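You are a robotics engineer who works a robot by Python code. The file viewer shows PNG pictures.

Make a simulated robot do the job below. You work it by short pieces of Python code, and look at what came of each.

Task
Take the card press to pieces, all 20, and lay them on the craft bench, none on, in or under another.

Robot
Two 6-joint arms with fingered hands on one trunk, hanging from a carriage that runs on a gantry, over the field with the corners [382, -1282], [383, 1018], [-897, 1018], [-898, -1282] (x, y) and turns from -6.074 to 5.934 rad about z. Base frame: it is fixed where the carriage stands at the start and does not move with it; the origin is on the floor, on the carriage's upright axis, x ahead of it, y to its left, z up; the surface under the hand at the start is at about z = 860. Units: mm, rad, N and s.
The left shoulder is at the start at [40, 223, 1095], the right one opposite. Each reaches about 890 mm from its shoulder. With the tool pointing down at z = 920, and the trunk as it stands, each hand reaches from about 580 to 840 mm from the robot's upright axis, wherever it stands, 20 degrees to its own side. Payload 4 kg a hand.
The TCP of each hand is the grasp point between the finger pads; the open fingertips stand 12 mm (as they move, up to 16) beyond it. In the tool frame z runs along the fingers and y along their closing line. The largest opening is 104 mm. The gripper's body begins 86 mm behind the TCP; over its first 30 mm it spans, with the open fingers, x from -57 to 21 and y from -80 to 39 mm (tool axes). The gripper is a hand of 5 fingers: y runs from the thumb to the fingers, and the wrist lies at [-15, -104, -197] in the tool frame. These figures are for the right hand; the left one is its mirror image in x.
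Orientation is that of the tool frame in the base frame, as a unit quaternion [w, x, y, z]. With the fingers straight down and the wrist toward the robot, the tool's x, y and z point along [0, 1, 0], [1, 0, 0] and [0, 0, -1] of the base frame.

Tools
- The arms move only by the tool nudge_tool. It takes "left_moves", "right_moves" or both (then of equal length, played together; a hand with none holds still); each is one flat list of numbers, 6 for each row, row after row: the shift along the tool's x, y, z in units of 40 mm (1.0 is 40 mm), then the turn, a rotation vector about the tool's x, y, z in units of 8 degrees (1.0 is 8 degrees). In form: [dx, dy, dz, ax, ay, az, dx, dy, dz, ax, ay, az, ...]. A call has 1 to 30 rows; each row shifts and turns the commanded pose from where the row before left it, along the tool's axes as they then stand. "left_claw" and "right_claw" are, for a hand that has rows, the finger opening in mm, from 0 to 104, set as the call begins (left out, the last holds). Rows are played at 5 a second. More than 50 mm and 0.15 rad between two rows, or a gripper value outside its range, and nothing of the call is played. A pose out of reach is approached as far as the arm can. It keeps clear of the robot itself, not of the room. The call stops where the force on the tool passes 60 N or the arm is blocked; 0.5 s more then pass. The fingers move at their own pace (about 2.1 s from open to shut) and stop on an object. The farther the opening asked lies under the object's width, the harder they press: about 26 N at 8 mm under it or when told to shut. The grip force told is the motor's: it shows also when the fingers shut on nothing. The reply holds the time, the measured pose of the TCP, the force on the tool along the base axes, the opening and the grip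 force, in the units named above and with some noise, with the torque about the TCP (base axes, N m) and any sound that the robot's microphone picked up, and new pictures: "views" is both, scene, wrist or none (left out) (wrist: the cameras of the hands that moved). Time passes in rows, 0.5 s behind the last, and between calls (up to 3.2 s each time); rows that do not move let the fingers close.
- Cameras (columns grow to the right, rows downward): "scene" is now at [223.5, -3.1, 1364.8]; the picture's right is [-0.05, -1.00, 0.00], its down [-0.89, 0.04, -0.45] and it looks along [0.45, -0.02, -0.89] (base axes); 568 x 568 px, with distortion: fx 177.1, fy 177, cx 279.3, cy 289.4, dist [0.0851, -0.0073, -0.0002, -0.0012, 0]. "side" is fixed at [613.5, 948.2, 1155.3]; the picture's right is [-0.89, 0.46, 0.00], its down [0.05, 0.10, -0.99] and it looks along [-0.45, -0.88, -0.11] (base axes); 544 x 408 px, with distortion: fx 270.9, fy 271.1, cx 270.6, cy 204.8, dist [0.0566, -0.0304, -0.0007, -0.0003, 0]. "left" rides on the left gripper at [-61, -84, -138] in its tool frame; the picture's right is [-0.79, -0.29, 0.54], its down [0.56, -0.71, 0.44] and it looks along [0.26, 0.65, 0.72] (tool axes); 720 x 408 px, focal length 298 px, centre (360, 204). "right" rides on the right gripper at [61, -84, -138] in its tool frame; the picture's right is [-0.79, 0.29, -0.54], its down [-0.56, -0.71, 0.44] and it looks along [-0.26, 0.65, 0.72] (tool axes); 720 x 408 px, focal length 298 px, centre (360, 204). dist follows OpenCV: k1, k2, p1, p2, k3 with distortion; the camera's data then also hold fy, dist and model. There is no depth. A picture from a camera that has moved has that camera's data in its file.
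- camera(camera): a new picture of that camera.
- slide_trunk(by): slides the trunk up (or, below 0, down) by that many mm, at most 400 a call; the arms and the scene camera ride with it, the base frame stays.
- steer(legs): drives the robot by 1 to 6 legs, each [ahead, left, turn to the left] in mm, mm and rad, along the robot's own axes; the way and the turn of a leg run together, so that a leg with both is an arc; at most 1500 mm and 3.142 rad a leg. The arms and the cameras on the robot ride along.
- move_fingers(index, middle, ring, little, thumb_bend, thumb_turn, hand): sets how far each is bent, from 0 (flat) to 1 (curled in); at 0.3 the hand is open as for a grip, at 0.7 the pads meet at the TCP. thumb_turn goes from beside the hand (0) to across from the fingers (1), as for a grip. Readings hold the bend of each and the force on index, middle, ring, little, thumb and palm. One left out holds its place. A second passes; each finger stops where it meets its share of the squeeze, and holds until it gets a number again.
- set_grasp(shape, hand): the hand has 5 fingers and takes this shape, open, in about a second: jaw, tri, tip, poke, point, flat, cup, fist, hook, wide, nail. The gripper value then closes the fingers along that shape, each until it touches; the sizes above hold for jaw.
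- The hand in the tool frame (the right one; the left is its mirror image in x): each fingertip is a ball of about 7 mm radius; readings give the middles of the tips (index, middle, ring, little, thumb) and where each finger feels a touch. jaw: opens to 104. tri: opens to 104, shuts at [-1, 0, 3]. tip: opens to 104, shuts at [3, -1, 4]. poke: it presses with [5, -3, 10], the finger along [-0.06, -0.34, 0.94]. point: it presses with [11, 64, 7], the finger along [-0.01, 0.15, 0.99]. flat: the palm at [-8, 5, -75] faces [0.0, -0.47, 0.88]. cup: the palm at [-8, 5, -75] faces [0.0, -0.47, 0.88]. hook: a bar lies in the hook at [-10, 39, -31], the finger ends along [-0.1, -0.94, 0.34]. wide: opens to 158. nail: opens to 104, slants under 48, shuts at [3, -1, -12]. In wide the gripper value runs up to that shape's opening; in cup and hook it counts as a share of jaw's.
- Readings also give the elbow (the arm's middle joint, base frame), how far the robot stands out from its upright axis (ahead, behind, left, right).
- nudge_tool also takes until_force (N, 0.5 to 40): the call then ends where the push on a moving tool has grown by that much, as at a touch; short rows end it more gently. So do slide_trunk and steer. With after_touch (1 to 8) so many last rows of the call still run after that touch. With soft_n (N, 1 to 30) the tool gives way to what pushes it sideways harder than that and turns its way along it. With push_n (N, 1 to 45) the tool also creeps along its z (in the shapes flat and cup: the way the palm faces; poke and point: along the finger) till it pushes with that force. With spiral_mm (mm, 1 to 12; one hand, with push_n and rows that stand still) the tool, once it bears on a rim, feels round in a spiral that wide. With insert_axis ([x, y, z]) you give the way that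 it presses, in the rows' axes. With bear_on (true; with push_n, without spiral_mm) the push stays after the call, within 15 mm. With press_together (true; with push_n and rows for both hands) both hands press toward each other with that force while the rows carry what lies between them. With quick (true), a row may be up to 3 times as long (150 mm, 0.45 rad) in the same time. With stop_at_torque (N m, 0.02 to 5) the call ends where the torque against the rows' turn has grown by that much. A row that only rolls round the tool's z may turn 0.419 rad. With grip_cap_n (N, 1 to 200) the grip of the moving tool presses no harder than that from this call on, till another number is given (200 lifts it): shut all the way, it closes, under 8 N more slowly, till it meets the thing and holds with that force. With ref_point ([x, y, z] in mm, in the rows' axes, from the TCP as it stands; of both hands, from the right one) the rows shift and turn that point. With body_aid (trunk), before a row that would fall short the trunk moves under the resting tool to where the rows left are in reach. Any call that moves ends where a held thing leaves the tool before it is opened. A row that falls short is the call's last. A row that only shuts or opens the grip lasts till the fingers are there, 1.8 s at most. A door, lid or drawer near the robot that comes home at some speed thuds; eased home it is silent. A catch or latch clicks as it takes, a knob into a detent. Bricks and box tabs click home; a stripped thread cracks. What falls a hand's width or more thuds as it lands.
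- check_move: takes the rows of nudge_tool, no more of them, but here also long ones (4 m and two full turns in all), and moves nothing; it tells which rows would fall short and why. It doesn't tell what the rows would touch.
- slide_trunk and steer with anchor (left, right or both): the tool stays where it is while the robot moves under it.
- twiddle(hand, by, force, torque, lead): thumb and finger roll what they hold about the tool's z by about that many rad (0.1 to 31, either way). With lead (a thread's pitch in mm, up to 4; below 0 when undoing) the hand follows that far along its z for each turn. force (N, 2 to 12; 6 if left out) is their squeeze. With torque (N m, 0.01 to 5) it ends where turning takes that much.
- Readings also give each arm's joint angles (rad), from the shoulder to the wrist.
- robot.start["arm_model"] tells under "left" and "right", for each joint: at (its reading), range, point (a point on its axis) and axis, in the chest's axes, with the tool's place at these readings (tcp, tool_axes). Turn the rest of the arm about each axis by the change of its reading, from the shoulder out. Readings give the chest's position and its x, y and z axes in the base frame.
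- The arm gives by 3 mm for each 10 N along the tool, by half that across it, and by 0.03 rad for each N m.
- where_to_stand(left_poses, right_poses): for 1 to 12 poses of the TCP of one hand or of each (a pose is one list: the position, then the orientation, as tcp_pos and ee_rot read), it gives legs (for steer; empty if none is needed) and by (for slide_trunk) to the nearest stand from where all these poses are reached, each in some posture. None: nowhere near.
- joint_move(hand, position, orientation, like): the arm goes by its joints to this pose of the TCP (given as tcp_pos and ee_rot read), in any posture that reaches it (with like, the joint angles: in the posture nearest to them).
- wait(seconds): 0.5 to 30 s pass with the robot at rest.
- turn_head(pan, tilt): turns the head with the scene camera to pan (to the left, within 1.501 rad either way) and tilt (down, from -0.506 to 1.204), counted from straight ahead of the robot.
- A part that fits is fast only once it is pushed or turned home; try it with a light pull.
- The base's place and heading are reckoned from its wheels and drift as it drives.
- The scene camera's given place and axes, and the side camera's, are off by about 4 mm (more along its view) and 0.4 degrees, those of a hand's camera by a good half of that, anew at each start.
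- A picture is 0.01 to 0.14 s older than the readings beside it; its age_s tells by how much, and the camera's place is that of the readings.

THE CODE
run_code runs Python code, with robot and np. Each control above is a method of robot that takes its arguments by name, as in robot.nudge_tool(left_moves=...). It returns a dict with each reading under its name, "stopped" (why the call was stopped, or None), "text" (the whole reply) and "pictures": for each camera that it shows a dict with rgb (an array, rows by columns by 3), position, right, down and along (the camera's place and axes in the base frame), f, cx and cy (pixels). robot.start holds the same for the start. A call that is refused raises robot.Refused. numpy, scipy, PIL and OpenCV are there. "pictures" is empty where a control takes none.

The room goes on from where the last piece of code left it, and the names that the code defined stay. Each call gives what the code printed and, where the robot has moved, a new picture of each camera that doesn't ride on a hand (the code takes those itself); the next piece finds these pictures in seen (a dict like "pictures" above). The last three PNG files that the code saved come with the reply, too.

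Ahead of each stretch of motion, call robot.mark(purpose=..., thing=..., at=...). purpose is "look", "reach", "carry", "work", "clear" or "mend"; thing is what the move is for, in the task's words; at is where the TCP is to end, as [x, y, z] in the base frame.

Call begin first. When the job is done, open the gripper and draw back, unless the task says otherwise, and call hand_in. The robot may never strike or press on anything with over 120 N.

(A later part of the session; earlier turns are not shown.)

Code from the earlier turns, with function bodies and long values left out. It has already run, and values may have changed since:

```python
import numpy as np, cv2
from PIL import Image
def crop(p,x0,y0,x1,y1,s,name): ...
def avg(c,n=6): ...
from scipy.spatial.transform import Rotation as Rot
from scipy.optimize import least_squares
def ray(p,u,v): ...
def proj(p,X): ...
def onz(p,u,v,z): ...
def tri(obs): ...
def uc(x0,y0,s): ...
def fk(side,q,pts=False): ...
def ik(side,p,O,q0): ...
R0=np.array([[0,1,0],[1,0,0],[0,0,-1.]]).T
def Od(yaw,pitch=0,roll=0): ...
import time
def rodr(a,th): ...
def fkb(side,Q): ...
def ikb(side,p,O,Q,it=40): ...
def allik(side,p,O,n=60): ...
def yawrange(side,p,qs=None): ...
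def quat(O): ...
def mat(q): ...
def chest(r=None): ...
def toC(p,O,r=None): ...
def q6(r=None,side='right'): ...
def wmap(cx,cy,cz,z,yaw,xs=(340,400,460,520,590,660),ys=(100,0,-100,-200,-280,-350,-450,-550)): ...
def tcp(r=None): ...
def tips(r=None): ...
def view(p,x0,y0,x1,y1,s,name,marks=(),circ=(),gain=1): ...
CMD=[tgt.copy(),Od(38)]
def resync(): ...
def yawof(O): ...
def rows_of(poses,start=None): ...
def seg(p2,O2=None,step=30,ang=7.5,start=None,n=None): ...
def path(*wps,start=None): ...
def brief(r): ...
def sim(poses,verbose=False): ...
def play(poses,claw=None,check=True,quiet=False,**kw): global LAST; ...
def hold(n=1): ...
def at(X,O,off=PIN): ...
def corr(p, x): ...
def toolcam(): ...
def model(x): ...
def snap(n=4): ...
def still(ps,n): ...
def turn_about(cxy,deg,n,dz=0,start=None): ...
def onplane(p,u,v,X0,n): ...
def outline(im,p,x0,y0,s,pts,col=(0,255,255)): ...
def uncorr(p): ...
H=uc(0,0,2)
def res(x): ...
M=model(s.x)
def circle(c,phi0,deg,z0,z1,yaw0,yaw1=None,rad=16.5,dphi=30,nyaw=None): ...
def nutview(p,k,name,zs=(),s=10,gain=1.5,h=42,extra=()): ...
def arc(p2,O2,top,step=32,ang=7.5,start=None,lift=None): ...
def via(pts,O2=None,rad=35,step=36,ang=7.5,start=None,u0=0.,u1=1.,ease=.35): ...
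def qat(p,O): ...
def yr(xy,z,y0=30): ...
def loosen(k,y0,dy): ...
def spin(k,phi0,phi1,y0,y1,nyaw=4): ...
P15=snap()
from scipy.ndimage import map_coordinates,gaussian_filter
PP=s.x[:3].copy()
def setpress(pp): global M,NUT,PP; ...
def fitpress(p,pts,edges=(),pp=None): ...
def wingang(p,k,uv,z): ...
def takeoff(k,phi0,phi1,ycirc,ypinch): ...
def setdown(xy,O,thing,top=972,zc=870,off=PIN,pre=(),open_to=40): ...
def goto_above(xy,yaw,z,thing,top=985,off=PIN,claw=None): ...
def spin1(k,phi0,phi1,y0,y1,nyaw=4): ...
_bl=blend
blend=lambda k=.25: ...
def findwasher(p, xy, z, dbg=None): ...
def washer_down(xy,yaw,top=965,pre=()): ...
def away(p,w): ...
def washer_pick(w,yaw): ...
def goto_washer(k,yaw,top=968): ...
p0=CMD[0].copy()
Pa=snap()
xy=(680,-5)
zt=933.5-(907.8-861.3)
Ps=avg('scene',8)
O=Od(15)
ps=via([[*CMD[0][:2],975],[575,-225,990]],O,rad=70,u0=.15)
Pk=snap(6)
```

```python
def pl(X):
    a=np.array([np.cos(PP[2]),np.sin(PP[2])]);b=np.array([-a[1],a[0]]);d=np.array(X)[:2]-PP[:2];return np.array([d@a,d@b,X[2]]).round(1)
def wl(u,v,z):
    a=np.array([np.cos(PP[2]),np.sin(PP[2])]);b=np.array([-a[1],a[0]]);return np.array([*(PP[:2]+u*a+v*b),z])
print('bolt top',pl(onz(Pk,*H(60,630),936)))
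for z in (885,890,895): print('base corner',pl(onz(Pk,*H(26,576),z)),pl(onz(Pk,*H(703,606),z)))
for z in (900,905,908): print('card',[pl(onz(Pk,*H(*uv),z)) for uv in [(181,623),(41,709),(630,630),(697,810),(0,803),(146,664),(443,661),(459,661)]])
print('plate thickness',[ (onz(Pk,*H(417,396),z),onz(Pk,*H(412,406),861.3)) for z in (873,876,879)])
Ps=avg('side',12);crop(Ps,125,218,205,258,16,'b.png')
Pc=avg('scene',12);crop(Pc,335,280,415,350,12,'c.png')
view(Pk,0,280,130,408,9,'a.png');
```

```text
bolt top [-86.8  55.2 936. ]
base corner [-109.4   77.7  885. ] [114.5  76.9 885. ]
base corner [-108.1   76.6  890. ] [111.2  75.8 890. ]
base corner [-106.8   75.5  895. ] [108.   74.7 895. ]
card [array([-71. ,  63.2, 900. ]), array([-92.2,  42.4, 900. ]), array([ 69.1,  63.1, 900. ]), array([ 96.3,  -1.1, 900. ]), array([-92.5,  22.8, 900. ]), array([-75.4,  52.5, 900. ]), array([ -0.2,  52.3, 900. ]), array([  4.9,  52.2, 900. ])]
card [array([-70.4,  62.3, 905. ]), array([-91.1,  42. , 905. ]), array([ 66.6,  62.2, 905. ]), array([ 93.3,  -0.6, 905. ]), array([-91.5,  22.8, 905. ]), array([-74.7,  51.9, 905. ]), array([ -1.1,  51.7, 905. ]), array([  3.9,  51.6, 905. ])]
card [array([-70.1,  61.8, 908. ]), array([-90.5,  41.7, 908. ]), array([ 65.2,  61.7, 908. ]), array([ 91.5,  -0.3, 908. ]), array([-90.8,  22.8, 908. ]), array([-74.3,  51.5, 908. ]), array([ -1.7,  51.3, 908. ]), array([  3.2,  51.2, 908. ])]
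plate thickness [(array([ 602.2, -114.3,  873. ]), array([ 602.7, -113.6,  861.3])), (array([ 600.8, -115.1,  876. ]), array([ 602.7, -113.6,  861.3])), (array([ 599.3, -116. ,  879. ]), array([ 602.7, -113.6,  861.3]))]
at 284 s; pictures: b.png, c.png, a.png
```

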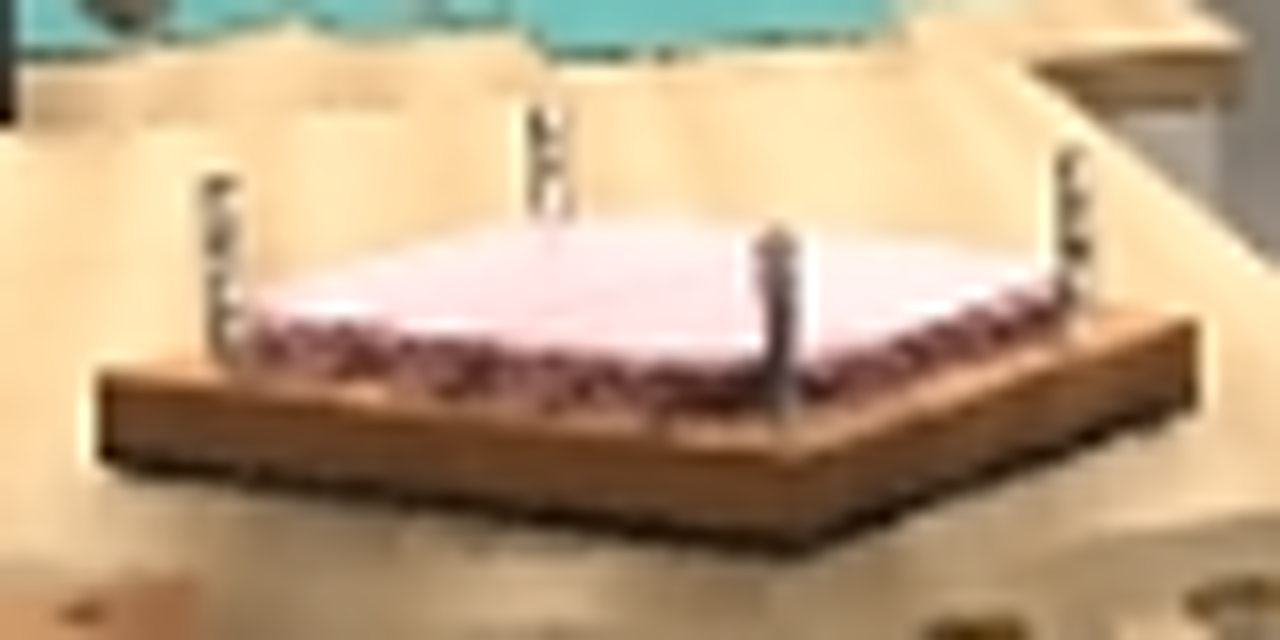

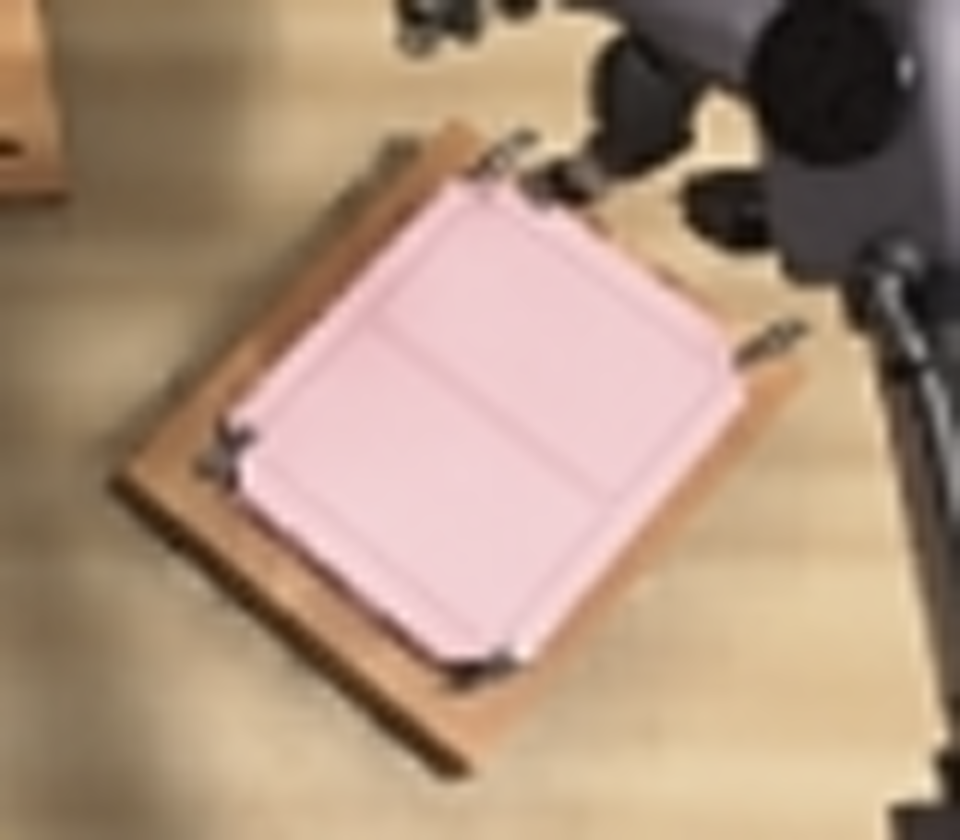

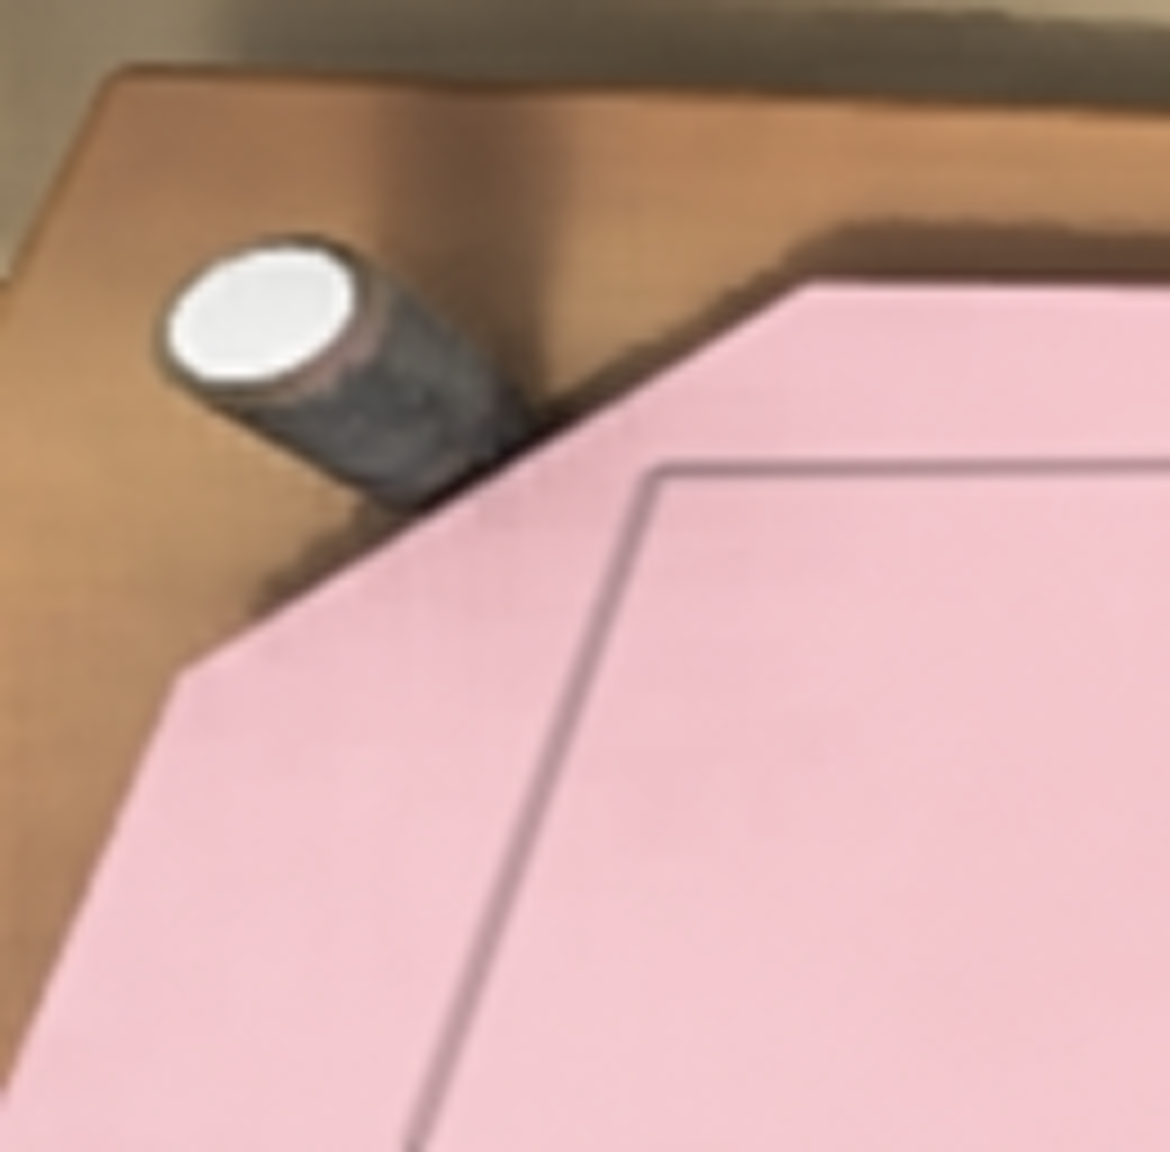

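```python
for z in (873,876,879):
    h=[onz(Pk,*H(*uv),z) for uv in [(146,33),(372,21),(582,257),(424,335)]]
    print(z,[round(np.linalg.norm(h[i]-h[(i+1)%4]),1) for i in range(4)],np.mean(h,0))
view(Pk,170,150,260,215,10,'a.png',gain=1.4)
PLACES={'F1':(372,-412),'F2':(372,-618),'M1':(535,-490),'M2':(535,-696),'B1':(700,-235),'B2':(700,-440),'B3':(700,-645),'L1':(375,215),'L2':(525,215),'L3':(675,225)}
Q0S=[[0.1,0.4,1.7,0.7,-1.3,-.5],[-.3,1.0,1.7,.6,-.8,.3],[.5,.1,1.3,0,-1.4,0]]
def reach(stands,poses):
    st=np.array(stands,float);n=len(st);m=len(poses)
    Pw=np.array([p for p,_ in poses],float);Y=np.array([y for _,y in poses],float)
    hd=np.radians(st[:,2])[:,None];dx=Pw[None,:,0]-st[:,0:1];dy=Pw[None,:,1]-st[:,1:2]
    G=np.stack([np.cos(hd)*dx+np.sin(hd)*dy,-np.sin(hd)*dx+np.cos(hd)*dy,Pw[None,:,2]-st[:,3:4]],-1).reshape(-1,3)
    Os=Rot.from_euler('z',(Y[None]-st[:,2:3]).reshape(-1,1),degrees=True).as_matrix()@R0
    best=np.full(len(G),-1.)
    for q0 in Q0S[:2]:
        Q,e,mg,sv=ikb('right',G,Os,np.tile(q0,(len(G),1)),22)
        ok=(e<1)&(Q[:,4]<0)&(Q[:,1]<1.5)&(np.abs(Q[:,3])<2.2)
        best=np.maximum(best,np.where(ok,np.minimum(mg,sv/250),-1))
    return best.reshape(n,m)
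import itertools
t0=time.time()
stands=list(itertools.product([-100,-20,60,140],[-200,-100,0,100,200,300,400],[-20,0,20],[1250,1330,1410]))
pk=reach(stands,[([490,-237,880],40.5),([490,-237,950],40.5)]).min(1)
stands=[s_ for s_,v in zip(stands,pk) if v>.12];pk=pk[pk>.12];print(len(stands),time.time()-t0)
RR=reach(stands,[([*v,855],0) for v in PLACES.values()])
names=list(PLACES)
rows=sorted(zip(stands,pk,RR),key=lambda t:-(t[2]>.1).sum())
for s_,v,rr in rows[:25]: print(s_,round(v,2),[(n,round(x,2)) for n,x in zip(names,rr.tolist()) if x>.1])
print('left')
for s_,v,rr in sorted(rows,key=lambda t:-(t[2][7:]>.08).sum())[:8]: print(s_,round(v,2),[(n,round(x,2)) for n,x in zip(names,rr.tolist()) if x>.05])
print(time.time()-t0)
```

```text
873 [np.float64(110.8), np.float64(179.8), np.float64(110.4), np.float64(180.2)] [684.2  -3.8 873. ]
876 [np.float64(109.5), np.float64(177.7), np.float64(109.2), np.float64(178.1)] [681.9  -5.9 876. ]
879 [np.float64(108.2), np.float64(175.6), np.float64(107.9), np.float64(176.0)] [679.5  -8.1 879. ]
91 0.2523038387298584
(-20, -100, 0, 1330) 0.16 [('F1', 0.32), ('F2', 0.21), ('M1', 0.4), ('M2', 0.23), ('B1', 0.18), ('B2', 0.14)]
(60, -200, 20, 1410) 0.14 [('F1', 0.3), ('M1', 0.34), ('M2', 0.11), ('B1', 0.3), ('B2', 0.35), ('B3', 0.22)]
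(60, -100, 0, 1410) 0.13 [('F1', 0.36), ('F2', 0.18), ('M1', 0.35), ('M2', 0.21), ('B1', 0.17), ('B2', 0.3)]
(-100, -200, 20, 1250) 0.23 [('F1', 0.18), ('M1', 0.31), ('M2', 0.12), ('B1', 0.24), ('B2', 0.3)]
(-20, -200, 20, 1330) 0.28 [('F1', 0.25), ('M1', 0.33), ('B1', 0.35), ('B2', 0.39), ('B3', 0.22)]
(-20, -200, 20, 1410) 0.31 [('F1', 0.34), ('M1', 0.35), ('M2', 0.16), ('B1', 0.22), ('B2', 0.3)]
(-20, -100, 20, 1410) 0.32 [('F1', 0.28), ('M1', 0.26), ('M2', 0.12), ('B1', 0.29), ('B2', 0.23)]
(60, 0, 0, 1330) 0.25 [('F1', 0.16), ('M1', 0.33), ('M2', 0.14), ('B1', 0.33), ('B2', 0.32)]
(60, 0, 0, 1410) 0.32 [('F1', 0.32), ('F2', 0.11), ('M1', 0.29), ('B1', 0.3), ('B2', 0.15)]
(140, 0, 0, 1410) 0.25 [('F1', 0.23), ('M1', 0.27), ('M2', 0.12), ('B1', 0.32), ('B2', 0.31)]
(140, 100, -20, 1330) 0.17 [('F1', 0.28), ('F2', 0.23), ('M1', 0.36), ('B1', 0.17), ('B2', 0.11)]
(-100, -200, 20, 1330) 0.36 [('F1', 0.32), ('M1', 0.38), ('M2', 0.21), ('B2', 0.18)]
(-100, -200, 20, 1410) 0.4 [('F1', 0.36), ('F2', 0.19), ('M1', 0.33), ('M2', 0.18)]
(-100, -100, 0, 1250) 0.21 [('F1', 0.3), ('F2', 0.24), ('M1', 0.43), ('M2', 0.12)]
(-100, -100, 20, 1250) 0.26 [('M1', 0.22), ('M2', 0.13), ('B1', 0.31), ('B2', 0.23)]
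(-100, -100, 20, 1330) 0.32 [('F1', 0.21), ('M1', 0.3), ('M2', 0.13), ('B1', 0.17)]
(-20, -100, 20, 1330) 0.24 [('F1', 0.11), ('M1', 0.22), ('B1', 0.39), ('B2', 0.32)]
(-20, 0, 0, 1250) 0.15 [('F1', 0.11), ('M1', 0.36), ('B1', 0.34), ('B2', 0.15)]
(-20, 0, 0, 1330) 0.33 [('F1', 0.29), ('F2', 0.16), ('M1', 0.35), ('B1', 0.22)]
(-20, 100, 0, 1330) 0.33 [('F1', 0.22), ('F2', 0.17), ('M1', 0.24), ('B1', 0.15)]
(60, -100, 20, 1410) 0.25 [('F1', 0.19), ('M1', 0.23), ('B1', 0.35), ('B2', 0.3)]
(60, 0, 0, 1250) 0.14 [('M1', 0.25), ('M2', 0.19), ('B1', 0.32), ('B2', 0.38)]
(60, 100, -20, 1330) 0.21 [('F1', 0.34), ('F2', 0.22), ('M1', 0.28), ('B1', 0.15)]
(60, 100, 0, 1410) 0.31 [('F1', 0.19), ('F2', 0.14), ('M1', 0.22), ('B1', 0.3)]
(140, 100, -20, 1410) 0.34 [('F1', 0.3), ('F2', 0.17), ('M1', 0.28), ('B1', 0.21)]
left
(60, 400, 0, 1330) 0.16 [('L2', 0.09), ('L3', 0.19)]
(140, 400, 0, 1410) 0.16 [('L2', 0.1), ('L3', 0.17)]
(-100, 200, 20, 1410) 0.2 [('F1', 0.06), ('L2', 0.2)]
(-20, -100, 0, 1330) 0.16 [('F1', 0.32), ('F2', 0.21), ('M1', 0.4), ('M2', 0.23), ('B1', 0.18), ('B2', 0.14)]
(60, -200, 20, 1410) 0.14 [('F1', 0.3), ('M1', 0.34), ('M2', 0.11), ('B1', 0.3), ('B2', 0.35), ('B3', 0.22)]
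(60, -100, 0, 1410) 0.13 [('F1', 0.36), ('F2', 0.18), ('M1', 0.35), ('M2', 0.21), ('B1', 0.17), ('B2', 0.3)]
(-100, -200, 20, 1250) 0.23 [('F1', 0.18), ('M1', 0.31), ('M2', 0.12), ('B1', 0.24), ('B2', 0.3)]
(-20, -200, 20, 1330) 0.28 [('F1', 0.25), ('M1', 0.33), ('M2', 0.09), ('B1', 0.35), ('B2', 0.39), ('B3', 0.22)]
0.6835694313049316
at 284 s; pictures: a.png
```

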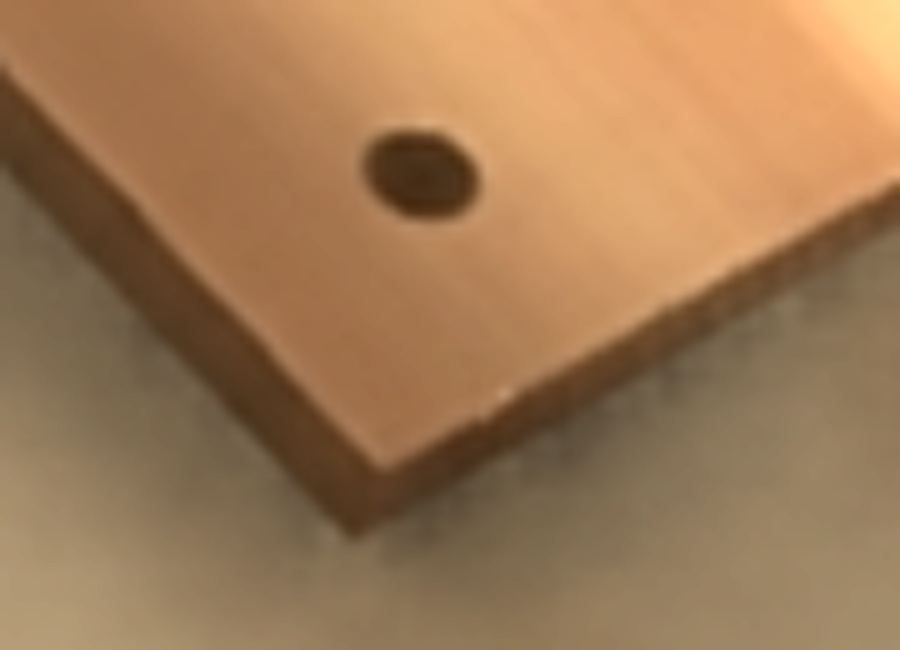

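```python
PLACES={'F1':(380,-415),'F2':(380,-618),'M1':(535,-488),'M2':(535,-690),'B1':(700,-240),'B2':(690,-440),'B3':(690,-642)}
stands=list(itertools.product(range(-40,161,25),range(-260,0,30),range(-5,31,5),range(1290,1461,30)))
stands=[s_ for s_ in stands if s_[0]+696*np.cos(np.radians(s_[2]))-47*np.sin(np.radians(s_[2]))<760]
pk=reach(stands,[([490,-237,880],40.5),([490,-237,945],40.5)]).min(1)
stands=[s_ for s_,v in zip(stands,pk) if v>.1];pk=pk[pk>.1];print(len(stands))
RR=reach(stands,[([*v,853],0) for v in PLACES.values()])
sc=np.minimum(pk,RR.min(1))
for i in np.argsort(-sc)[:12]: print(stands[i],round(pk[i],2),RR[i].round(2).tolist())
print('left')
stands=list(itertools.product(range(-200,161,40),range(0,521,40),range(-10,61,10),range(1250,1461,50)))
stands=[s_ for s_ in stands if s_[0]+696*np.cos(np.radians(s_[2]))-47*np.sin(np.radians(s_[2]))<760]
pk=reach(stands,[([490,-237,880],40.5),([490,-237,945],40.5)]).min(1)
stands=[s_ for s_,v in zip(stands,pk) if v>.1];pk=pk[pk>.1];print(len(stands))
for nm,pls in {'y0':[([375,185,853],0),([520,185,853],0),([675,215,853],0)],'y90':[([420,145,853],90),([420,285,853],90),([640,185,853],90)]}.items():
    RR=reach(stands,pls);sc=np.minimum(pk,RR.min(1))
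    for i in np.argsort(-sc)[:5]: print(nm,stands[i],round(pk[i],2),RR[i].round(2).tolist())
```

```text
1404
(-15, -230, 20, 1410) 0.2 [0.34, 0.15, 0.36, 0.19, 0.2, 0.32, 0.17]
(10, -200, 15, 1410) 0.15 [0.34, 0.15, 0.36, 0.2, 0.24, 0.32, 0.16]
(-15, -260, 25, 1410) 0.21 [0.32, 0.14, 0.36, 0.17, 0.23, 0.33, 0.21]
(10, -230, 20, 1440) 0.17 [0.3, 0.14, 0.33, 0.18, 0.19, 0.29, 0.17]
(-15, -200, 15, 1380) 0.17 [0.36, 0.13, 0.38, 0.22, 0.24, 0.34, 0.15]
(-15, -260, 25, 1440) 0.23 [0.29, 0.15, 0.33, 0.17, 0.13, 0.29, 0.16]
(-40, -230, 20, 1380) 0.23 [0.35, 0.13, 0.38, 0.21, 0.19, 0.33, 0.15]
(-40, -260, 25, 1410) 0.26 [0.33, 0.16, 0.36, 0.18, 0.13, 0.31, 0.17]
(35, -200, 15, 1440) 0.12 [0.31, 0.14, 0.33, 0.18, 0.22, 0.3, 0.16]
(-40, -260, 20, 1380) 0.14 [0.33, 0.19, 0.38, 0.23, 0.12, 0.34, 0.2]
(10, -230, 20, 1410) 0.15 [0.33, 0.12, 0.36, 0.18, 0.26, 0.33, 0.22]
(10, -260, 25, 1410) 0.15 [0.31, 0.12, 0.36, 0.16, 0.27, 0.34, 0.23]
left
846
y0 (40, 360, 10, 1400) 0.14 [0.15, 0.3, 0.33]
y0 (80, 360, 10, 1450) 0.14 [0.16, 0.29, 0.29]
y0 (-40, 360, 10, 1300) 0.13 [0.16, 0.34, 0.36]
y0 (-40, 280, 20, 1450) 0.15 [0.18, 0.3, 0.13]
y0 (0, 360, 10, 1350) 0.13 [0.15, 0.32, 0.34]
y90 (80, 320, 10, 1450) 0.16 [0.37, 0.17, 0.23]
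y90 (40, 360, 10, 1400) 0.14 [0.35, 0.3, 0.19]
y90 (80, 360, 10, 1450) 0.14 [0.36, 0.29, 0.21]
y90 (0, 360, 10, 1350) 0.13 [0.34, 0.25, 0.14]
y90 (40, 320, 10, 1400) 0.12 [0.35, 0.18, 0.21]
at 284 s; pictures: none, as the robot has not moved
```

```python
def leg_to(x,y,hd):
    c,A=chest();h0=np.arctan2(A[1,0],A[0,0]);th=np.radians(hd)-h0
    d=np.array([x-c[0],y-c[1]]);a=-(h0+th/2)
    v=np.array([[np.cos(a),-np.sin(a)],[np.sin(a),np.cos(a)]])@d*(1 if abs(th)<1e-6 else (th/2)/np.sin(th/2))
    return [float(v[0]),float(v[1]),float(th)]
robot.mark(purpose='reach',thing='top card',at=[490,-237,894])
lg=leg_to(-10,-225,20);print(lg)
r=robot.steer(legs=[lg],anchor='right');LAST=r;brief(r);print(r['chest position'],r['chest axes'],r['robot x, y, heading'],r['right_joint angles'],r['left_tcp_pos'])
resync();CMD[1]=tcp()[1]
O=Od(40.7)
r=play(via([[490.5,-237,962]],O),claw=104);_bl(.5)
r=robot.set_grasp(shape='wide',hand='right');LAST=r;brief(r);print(r['right_fingertips'],r['right_bend'])
Pk=snap(6)
im=view(Pk,0,0,720,408,2,None,marks=[M[k] for k in 'ABCD']+list(tips()))
Image.fromarray(im).save('a.png')
Ps=avg('side',8);crop(Ps,115,175,215,260,10,'b.png')
```

```text
[-100.29325334141245, -424.82064068494316, 0.35196584226924027]
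t 291.5 stop: None | tcp [ 577.7 -227.9  992.3] yaw 15.4 d [ 2.9 -3.5  1.3] | F [0.5, -0.5, 0.1] T [0.04, 0.01, -0.02] | w 49.4 g 0.1 ff [0.1, 0.0, 0.1, 0.1, 0.1, 0.1]
   > cut short: leg 1
[-15.0, -160.5, 1424.4] [[0.9567, 0.291, 0.0002], [-0.291, 0.9567, -0.0002], [-0.0003, 0.0001, 1.0]] [-12.4, -159.5, 0.296] [0.227, -0.117, 0.0, 1.737, -0.129, -1.318, 0.002] [564.1, 67.8, 1617.3]
t 292.8 stop: None | tcp [ 490.1 -237.4  960.8] yaw 40.6 d [-0.4 -0.4 -1.2] | F [0.4, -0.1, 0.2] T [-0.01, 0.01, -0.05] | w 99.4 g 0.0 ff [0.0, 0.1, 0.1, 0.0, 0.0, 0.0]
   > right joints allow a turn about the tool's z of: [0.349, -1.396]
t 293.7 stop: None | tcp [ 490.1 -237.6  960.5] yaw 40.5 d [-0.2 -0.4 -0.9] | F [0.7, 0.0, 0.2] T [-0.01, 0.01, -0.01] | w 155.8 g 0.1 ff [0.0, 0.1, 0.0, 0.0, 0.0, 0.0]
[[14.2, 84.1, -16.2], [-10.3, 85.1, -14.9], [-34.2, 83.5, -18.3], [-59.4, 76.4, -36.3], [0.8, -84.1, -13.8]] [0.13, 0.15, 0.12, 0.0, 0.0, 0.96]
at 294 s; pictures: scene, side, a.png, b.png
```

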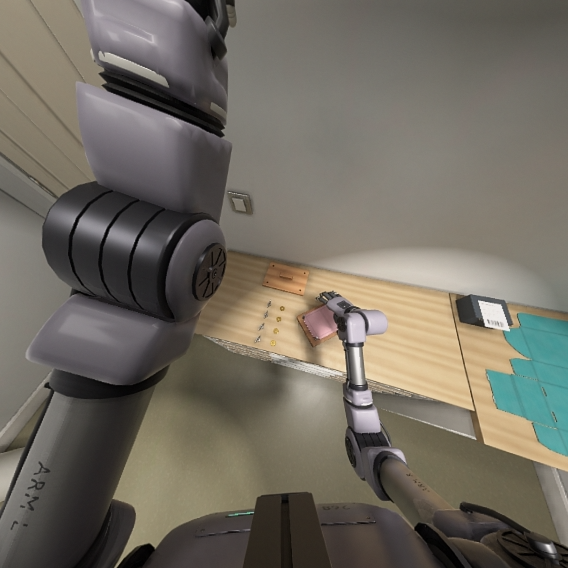

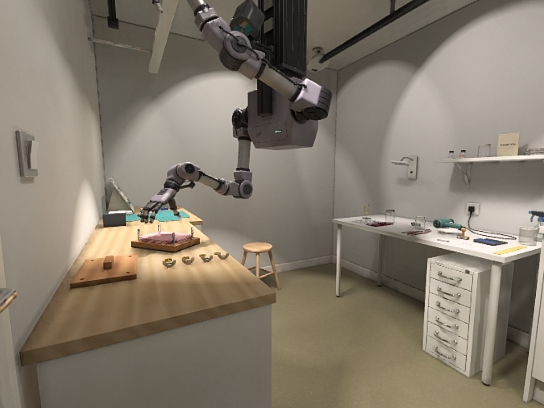

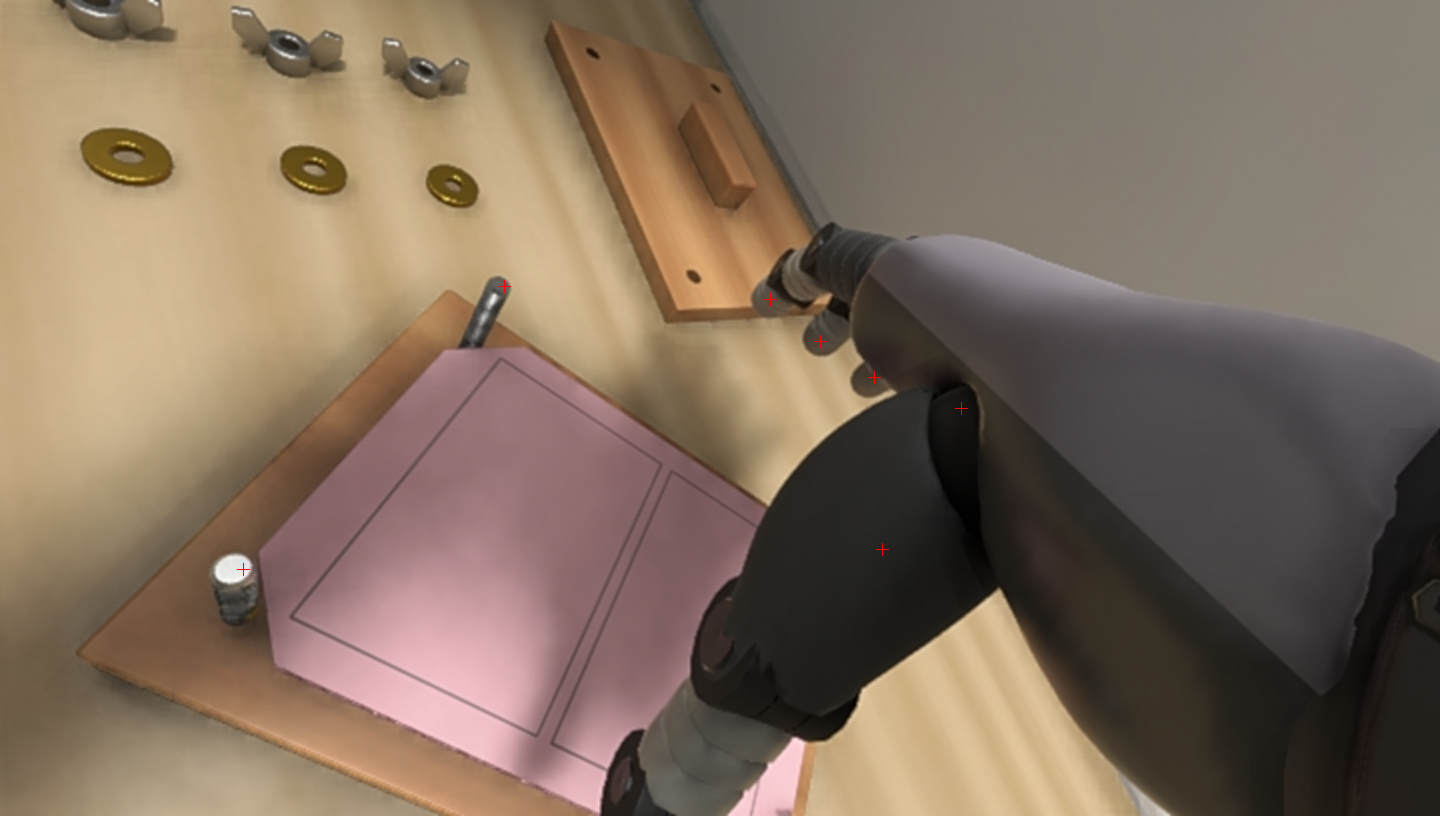

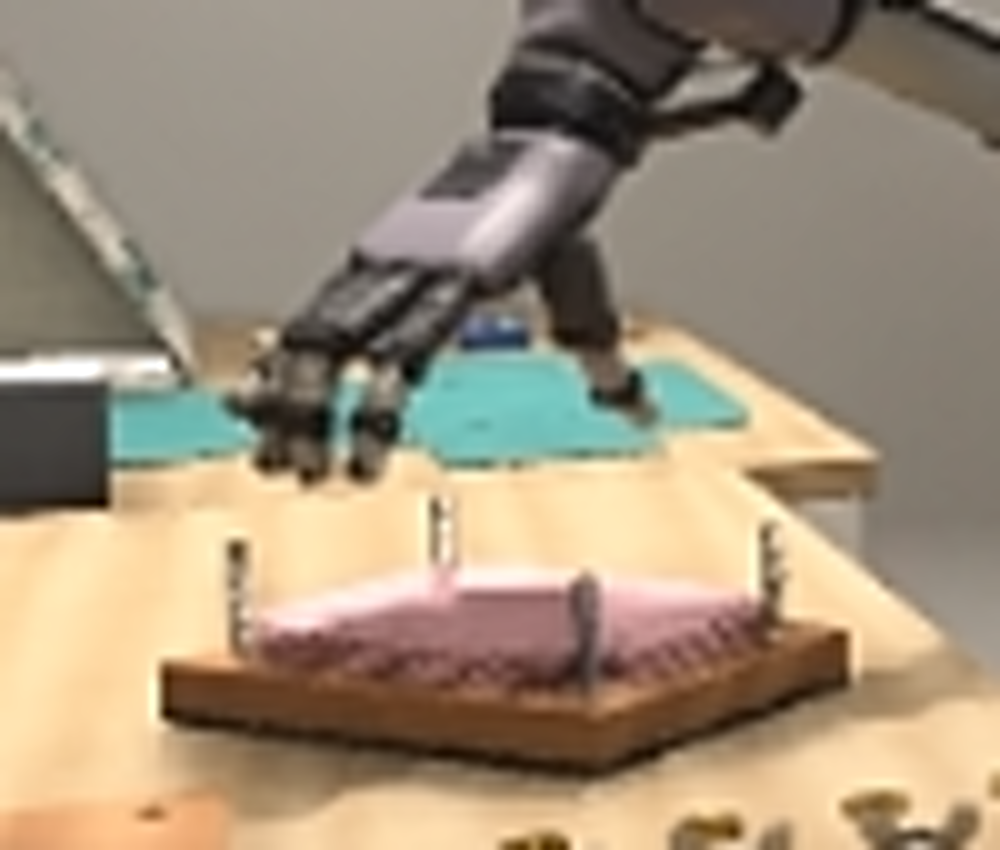

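```python
x=fitpress(Pk,[('A',H(497,284)),('D',H(233,569))]);setpress(x)
for z in (888,890,892): print('base',pl(onz(Pk,*H(449,290),z)),pl(onz(Pk,*H(79,652),z)))
for z in (903,905,907): print('card',[pl(onz(Pk,*H(*uv),z)) for uv in [(523,347),(443,351),(260,551),(277,665),(502,358),(292,618),(660,465),(540,736)]])
c,A=chest();st=[(c[0],c[1],np.degrees(np.arctan2(A[1,0],A[0,0])),z) for z in (1424,1380,1340)]
print(reach(st,[([490,-237,885],40.5),([490,-237,945],40.5)]+[([*v,853],0) for v in PLACES.values()]).round(2).tolist())
view(Pk,90,260,190,350,10,'a.png',gain=1.5);view(Pk,190,350,310,408,10,'b.png',gain=1.2);
```

```text
fit [ 488.9 -235.7] -49.22 [-0.1 -0.1  0.1  0.1]
base [-108.7   77.   888. ] [-109.6  -74.6  888. ]
base [-108.3   75.5  890. ] [-109.1  -74.7  890. ]
base [-107.8   74.   892. ] [-108.6  -74.8  892. ]
card [array([-71.6,  62.6, 903. ]), array([-92.2,  41.6, 903. ]), array([-92.2, -41.3, 903. ]), array([-71.1, -62.5, 903. ]), array([-75.1,  52.9, 903. ]), array([-75.4, -51.9, 903. ]), array([ -1.6,  51.4, 903. ]), array([ -0.8, -51.9, 903. ])]
card [array([-71.5,  61.1, 905. ]), array([-91.8,  40.3, 905. ]), array([-91.9, -41.7, 905. ]), array([-71. , -62.7, 905. ]), array([-74.9,  51.5, 905. ]), array([-75.2, -52.3, 905. ]), array([ -2.2,  50.1, 905. ]), array([ -1.4, -52.2, 905. ])]
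card [array([-71.3,  59.7, 907. ]), array([-91.5,  39. , 907. ]), array([-91.5, -42.2, 907. ]), array([-70.9, -62.9, 907. ]), array([-74.8,  50.1, 907. ]), array([-75. , -52.6, 907. ]), array([ -2.8,  48.7, 907. ]), array([ -2. , -52.6, 907. ])]
[[0.38, 0.36, 0.34, 0.11, 0.32, 0.16, 0.19, 0.26, -1.0], [0.37, 0.33, 0.35, 0.03, 0.35, 0.17, 0.29, 0.33, -1.0], [0.35, 0.29, 0.28, -1.0, 0.35, 0.15, 0.35, 0.37, 0.17]]
at 294 s; pictures: a.png, b.png
```

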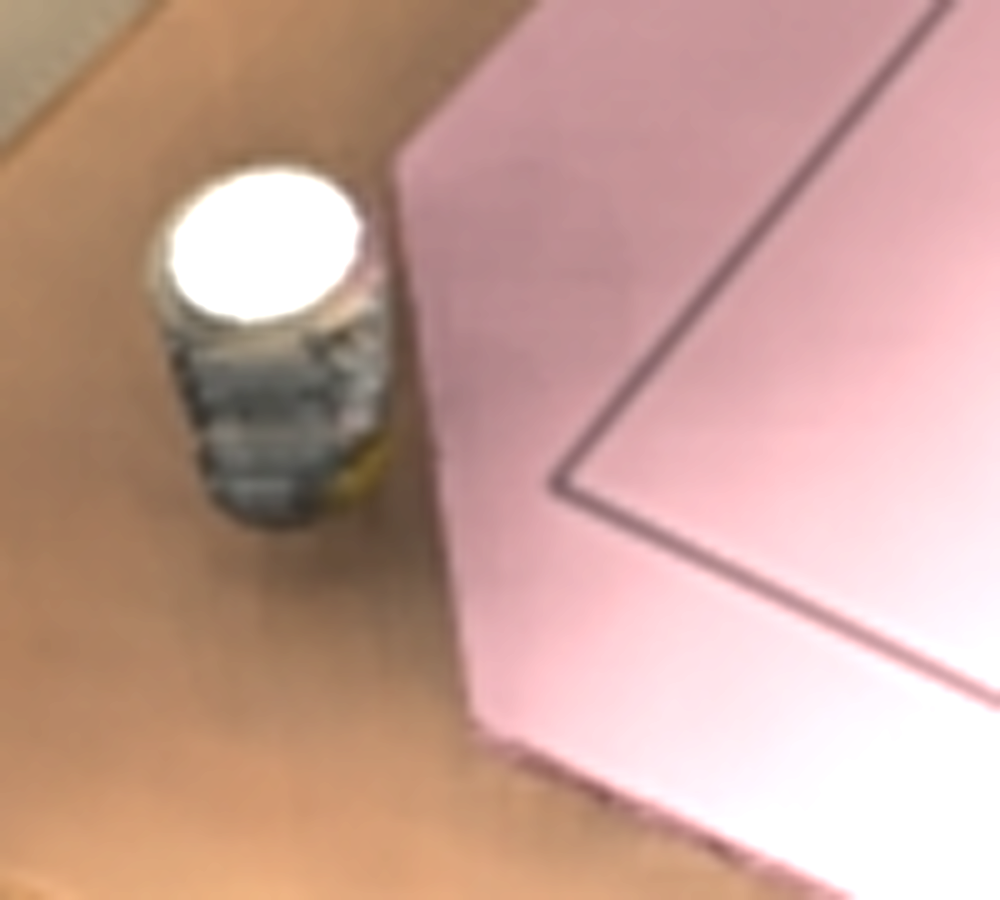

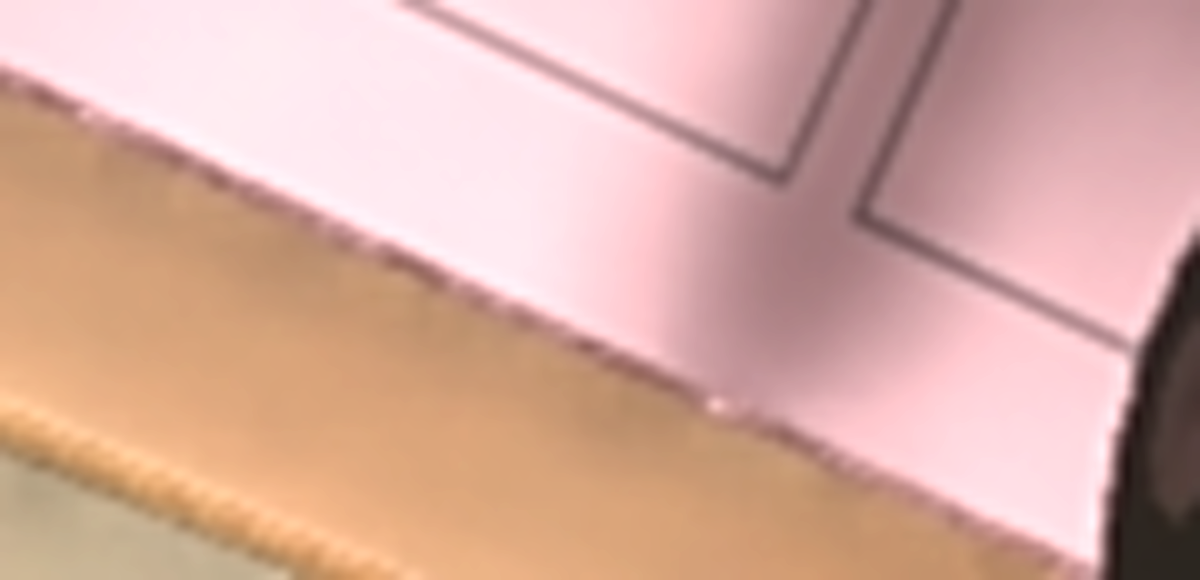

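```python
yawP=np.degrees(PP[2])+90;O=Od(yawP)
r=play(still(path(([*PP[:2],908],O,14)),1),claw=134);_bl(.5)
T=[np.array(r['right_fingertips'])]
print(T[0].tolist(),r['right_bend'])
print([pl(t) for t in tips()])
Pk=snap(4)
im=view(Pk,0,0,720,408,2,None,marks=[M[k] for k in 'ABCD']+list(tips()))
outline(im,Pk,0,0,2,[wl(u,v,904) for u,v in [(-71,62),(-92,41),(-92,-41),(-71,-62),(71,-62),(92,-41),(92,41),(71,62)]])
Image.fromarray(im).save('a.png')
Ps=avg('side',8);crop(Ps,115,185,215,260,10,'b.png')
```

```text
t 295.2 stop: None | tcp [ 489.2 -235.5  908.4] yaw 40.5 d [0.3 0.2 0.4] | F [-1.1, 0.1, -0.9] T [0.03, -0.02, 0.0] | w 134.7 g 0.2 ff [0.1, 0.1, 0.0, 0.0, 0.0, 0.0]
   > right joints allow a turn about the tool's z of: [0.349, -1.571]
[[12.5, 67.8, -5.0], [-10.3, 71.1, -5.2], [-32.6, 74.4, -9.1], [-57.4, 69.0, -27.4], [-0.6, -67.2, -0.7]] [0.26, 0.24, 0.2, 0.12, 0.02, 0.97]
[array([-12.1,  68.2, 913.7]), array([ 10.7,  71.4, 913.8]), array([ 33. ,  74.6, 917.7]), array([ 57.8,  68.9, 936. ]), array([  0.2, -66.8, 908.9])]
at 295 s; pictures: scene, side, a.png, b.png
```

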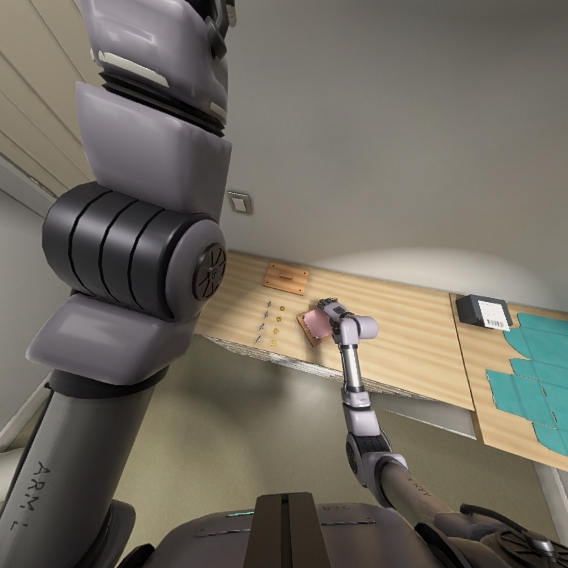

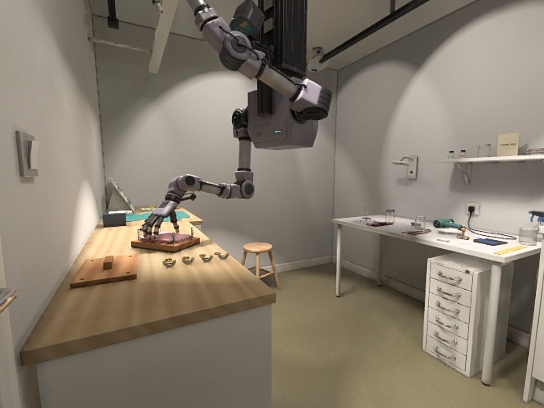

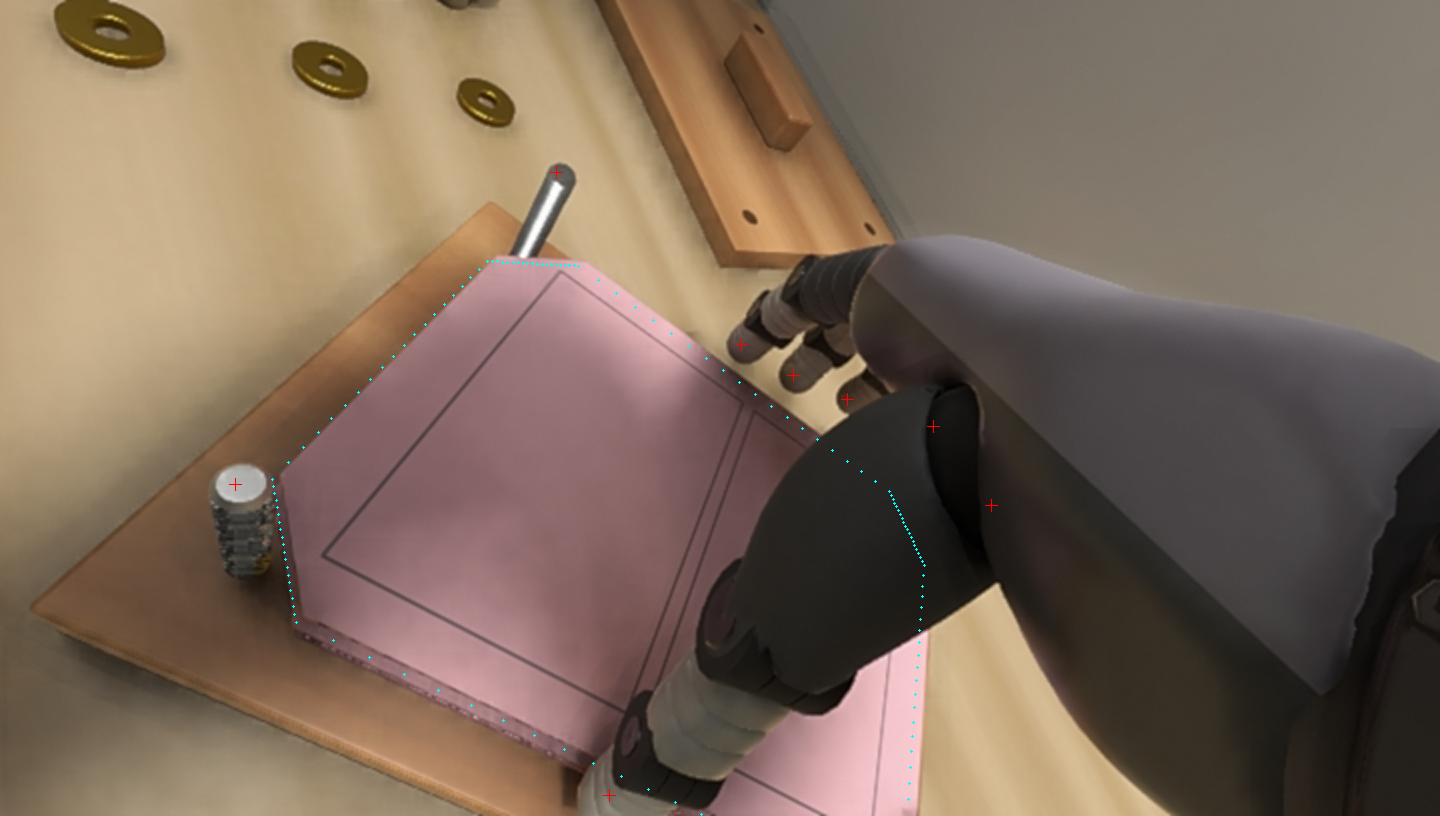

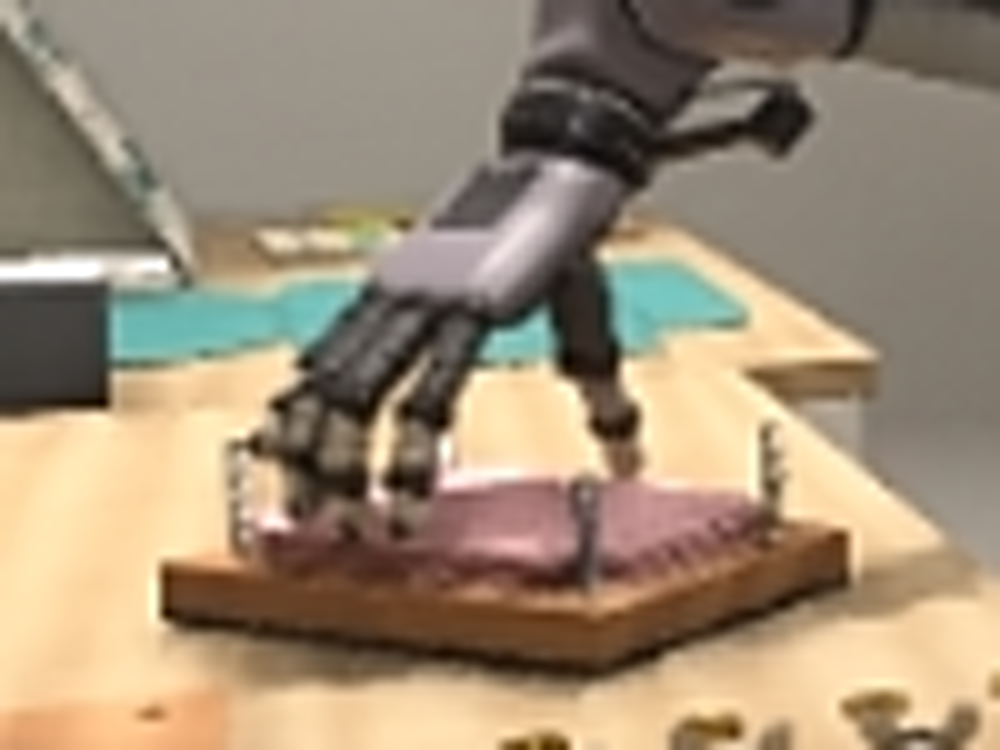

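```python
def cardpts(x,UV):
    c,s_=np.cos(x[3]),np.sin(x[3]);UV=np.array(UV,float)
    return np.c_[x[0]+c*UV[:,0]-s_*UV[:,1],x[1]+s_*UV[:,0]+c*UV[:,1],np.full(len(UV),x[2])]
LU,LV,LG=75.2,52.,2.3
LINES=[((-LU,-LV),(-LU,LV)),((LU,-LV),(LU,LV)),((-LG,-LV),(-LG,LV)),((LG,-LV),(LG,LV)),((-LU,LV),(-LG,LV)),((-LU,-LV),(-LG,-LV)),((LG,LV),(LU,LV)),((LG,-LV),(LU,-LV))]
OUT=[(-71,62),(-92,41),(-92,-41),(-71,-62),(71,-62),(92,-41),(92,41),(71,62)]
def fitcard(p,x0,dbg=None,lines=LINES):
    rgb=p['rgb'].astype(float);g=gaussian_filter(np.log(rgb.sum(2)+10),.6)
    pink=(rgb[...,0]>rgb[...,1]*1.08)&(rgb[...,2]>rgb[...,1]*.93)&(rgb[...,0]>55)
    x=np.array(x0,float)
    for sr in (4.5,3,1.5):
        ob=[]
        for a,b in lines:
            a=np.array(a);b=np.array(b);t=np.linspace(.06,.94,25)[:,None];UV=a+(b-a)*t
            uv=proj(p,cardpts(x,UV));d=uv[-1]-uv[0];d/=np.linalg.norm(d);n=np.array([-d[1],d[0]])
            for q,w in zip(UV,uv):
                if not(6<w[0]<713 and 6<w[1]<401): continue
                ss=np.arange(-sr,sr+.01,.1);pp=w+ss[:,None]*n
                f=lambda o:map_coordinates(g,[pp[:,1]+o*n[1],pp[:,0]+o*n[0]],order=3,prefilter=False)
                v=np.minimum(f(2),f(-2))-f(0);i=v.argmax()
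                v2=(f(2)+f(-2))/2-f(0);i=np.argmax(np.where(np.abs(ss-ss[i])<.6,v2,-9))
                e1=(pp[i]+2.5*n).round().astype(int);e2=(pp[i]-2.5*n).round().astype(int)
                if v[i]>.03 and 0<i<len(ss)-1 and max(e1[1],e2[1])<408 and pink[e1[1],e1[0]] and pink[e2[1],e2[0]]: ob.append((q,pp[i],n))
        if len(ob)<20: print('few',len(ob));return None
        Q=np.array([o[0] for o in ob]);W_=np.array([o[1] for o in ob]);Nn=np.array([o[2] for o in ob])
        z=least_squares(lambda x:((proj(p,cardpts(x,Q))-W_)*Nn).sum(1),x,x_scale=[1,1,1,.01],loss='soft_l1',f_scale=.3);x=z.x
    print('card',x[:3].round(2).tolist(),round(np.degrees(x[3]),2),'n',len(ob),'res',np.median(np.abs(z.fun)).round(2))
    if dbg:
        im=view(p,0,0,720,408,2,None)
        for w in W_: cv2.circle(im,(int(w[0]*2+.5),int(w[1]*2+.5)),2,(0,255,0),-1)
        outline(im,p,0,0,2,cardpts(x,OUT));Image.fromarray(im).save(dbg)
    return x
xc=fitcard(Pk,[PP[0]+.5,PP[1],904.5,PP[2]],'a.png')
p,O=tcp();print('in tool',O.T@(xc[:3]-p))
x1=fitcard(P15 if 0 else Pk,[PP[0],PP[1],904,PP[2]])
```

```text
card [490.32, -235.5, 906.98] -49.57 n 151 res 0.29
in tool [-0.7  0.8  1.4]
card [490.33, -235.51, 906.97] -49.57 n 151 res 0.32
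at 295 s; pictures: a.png
```

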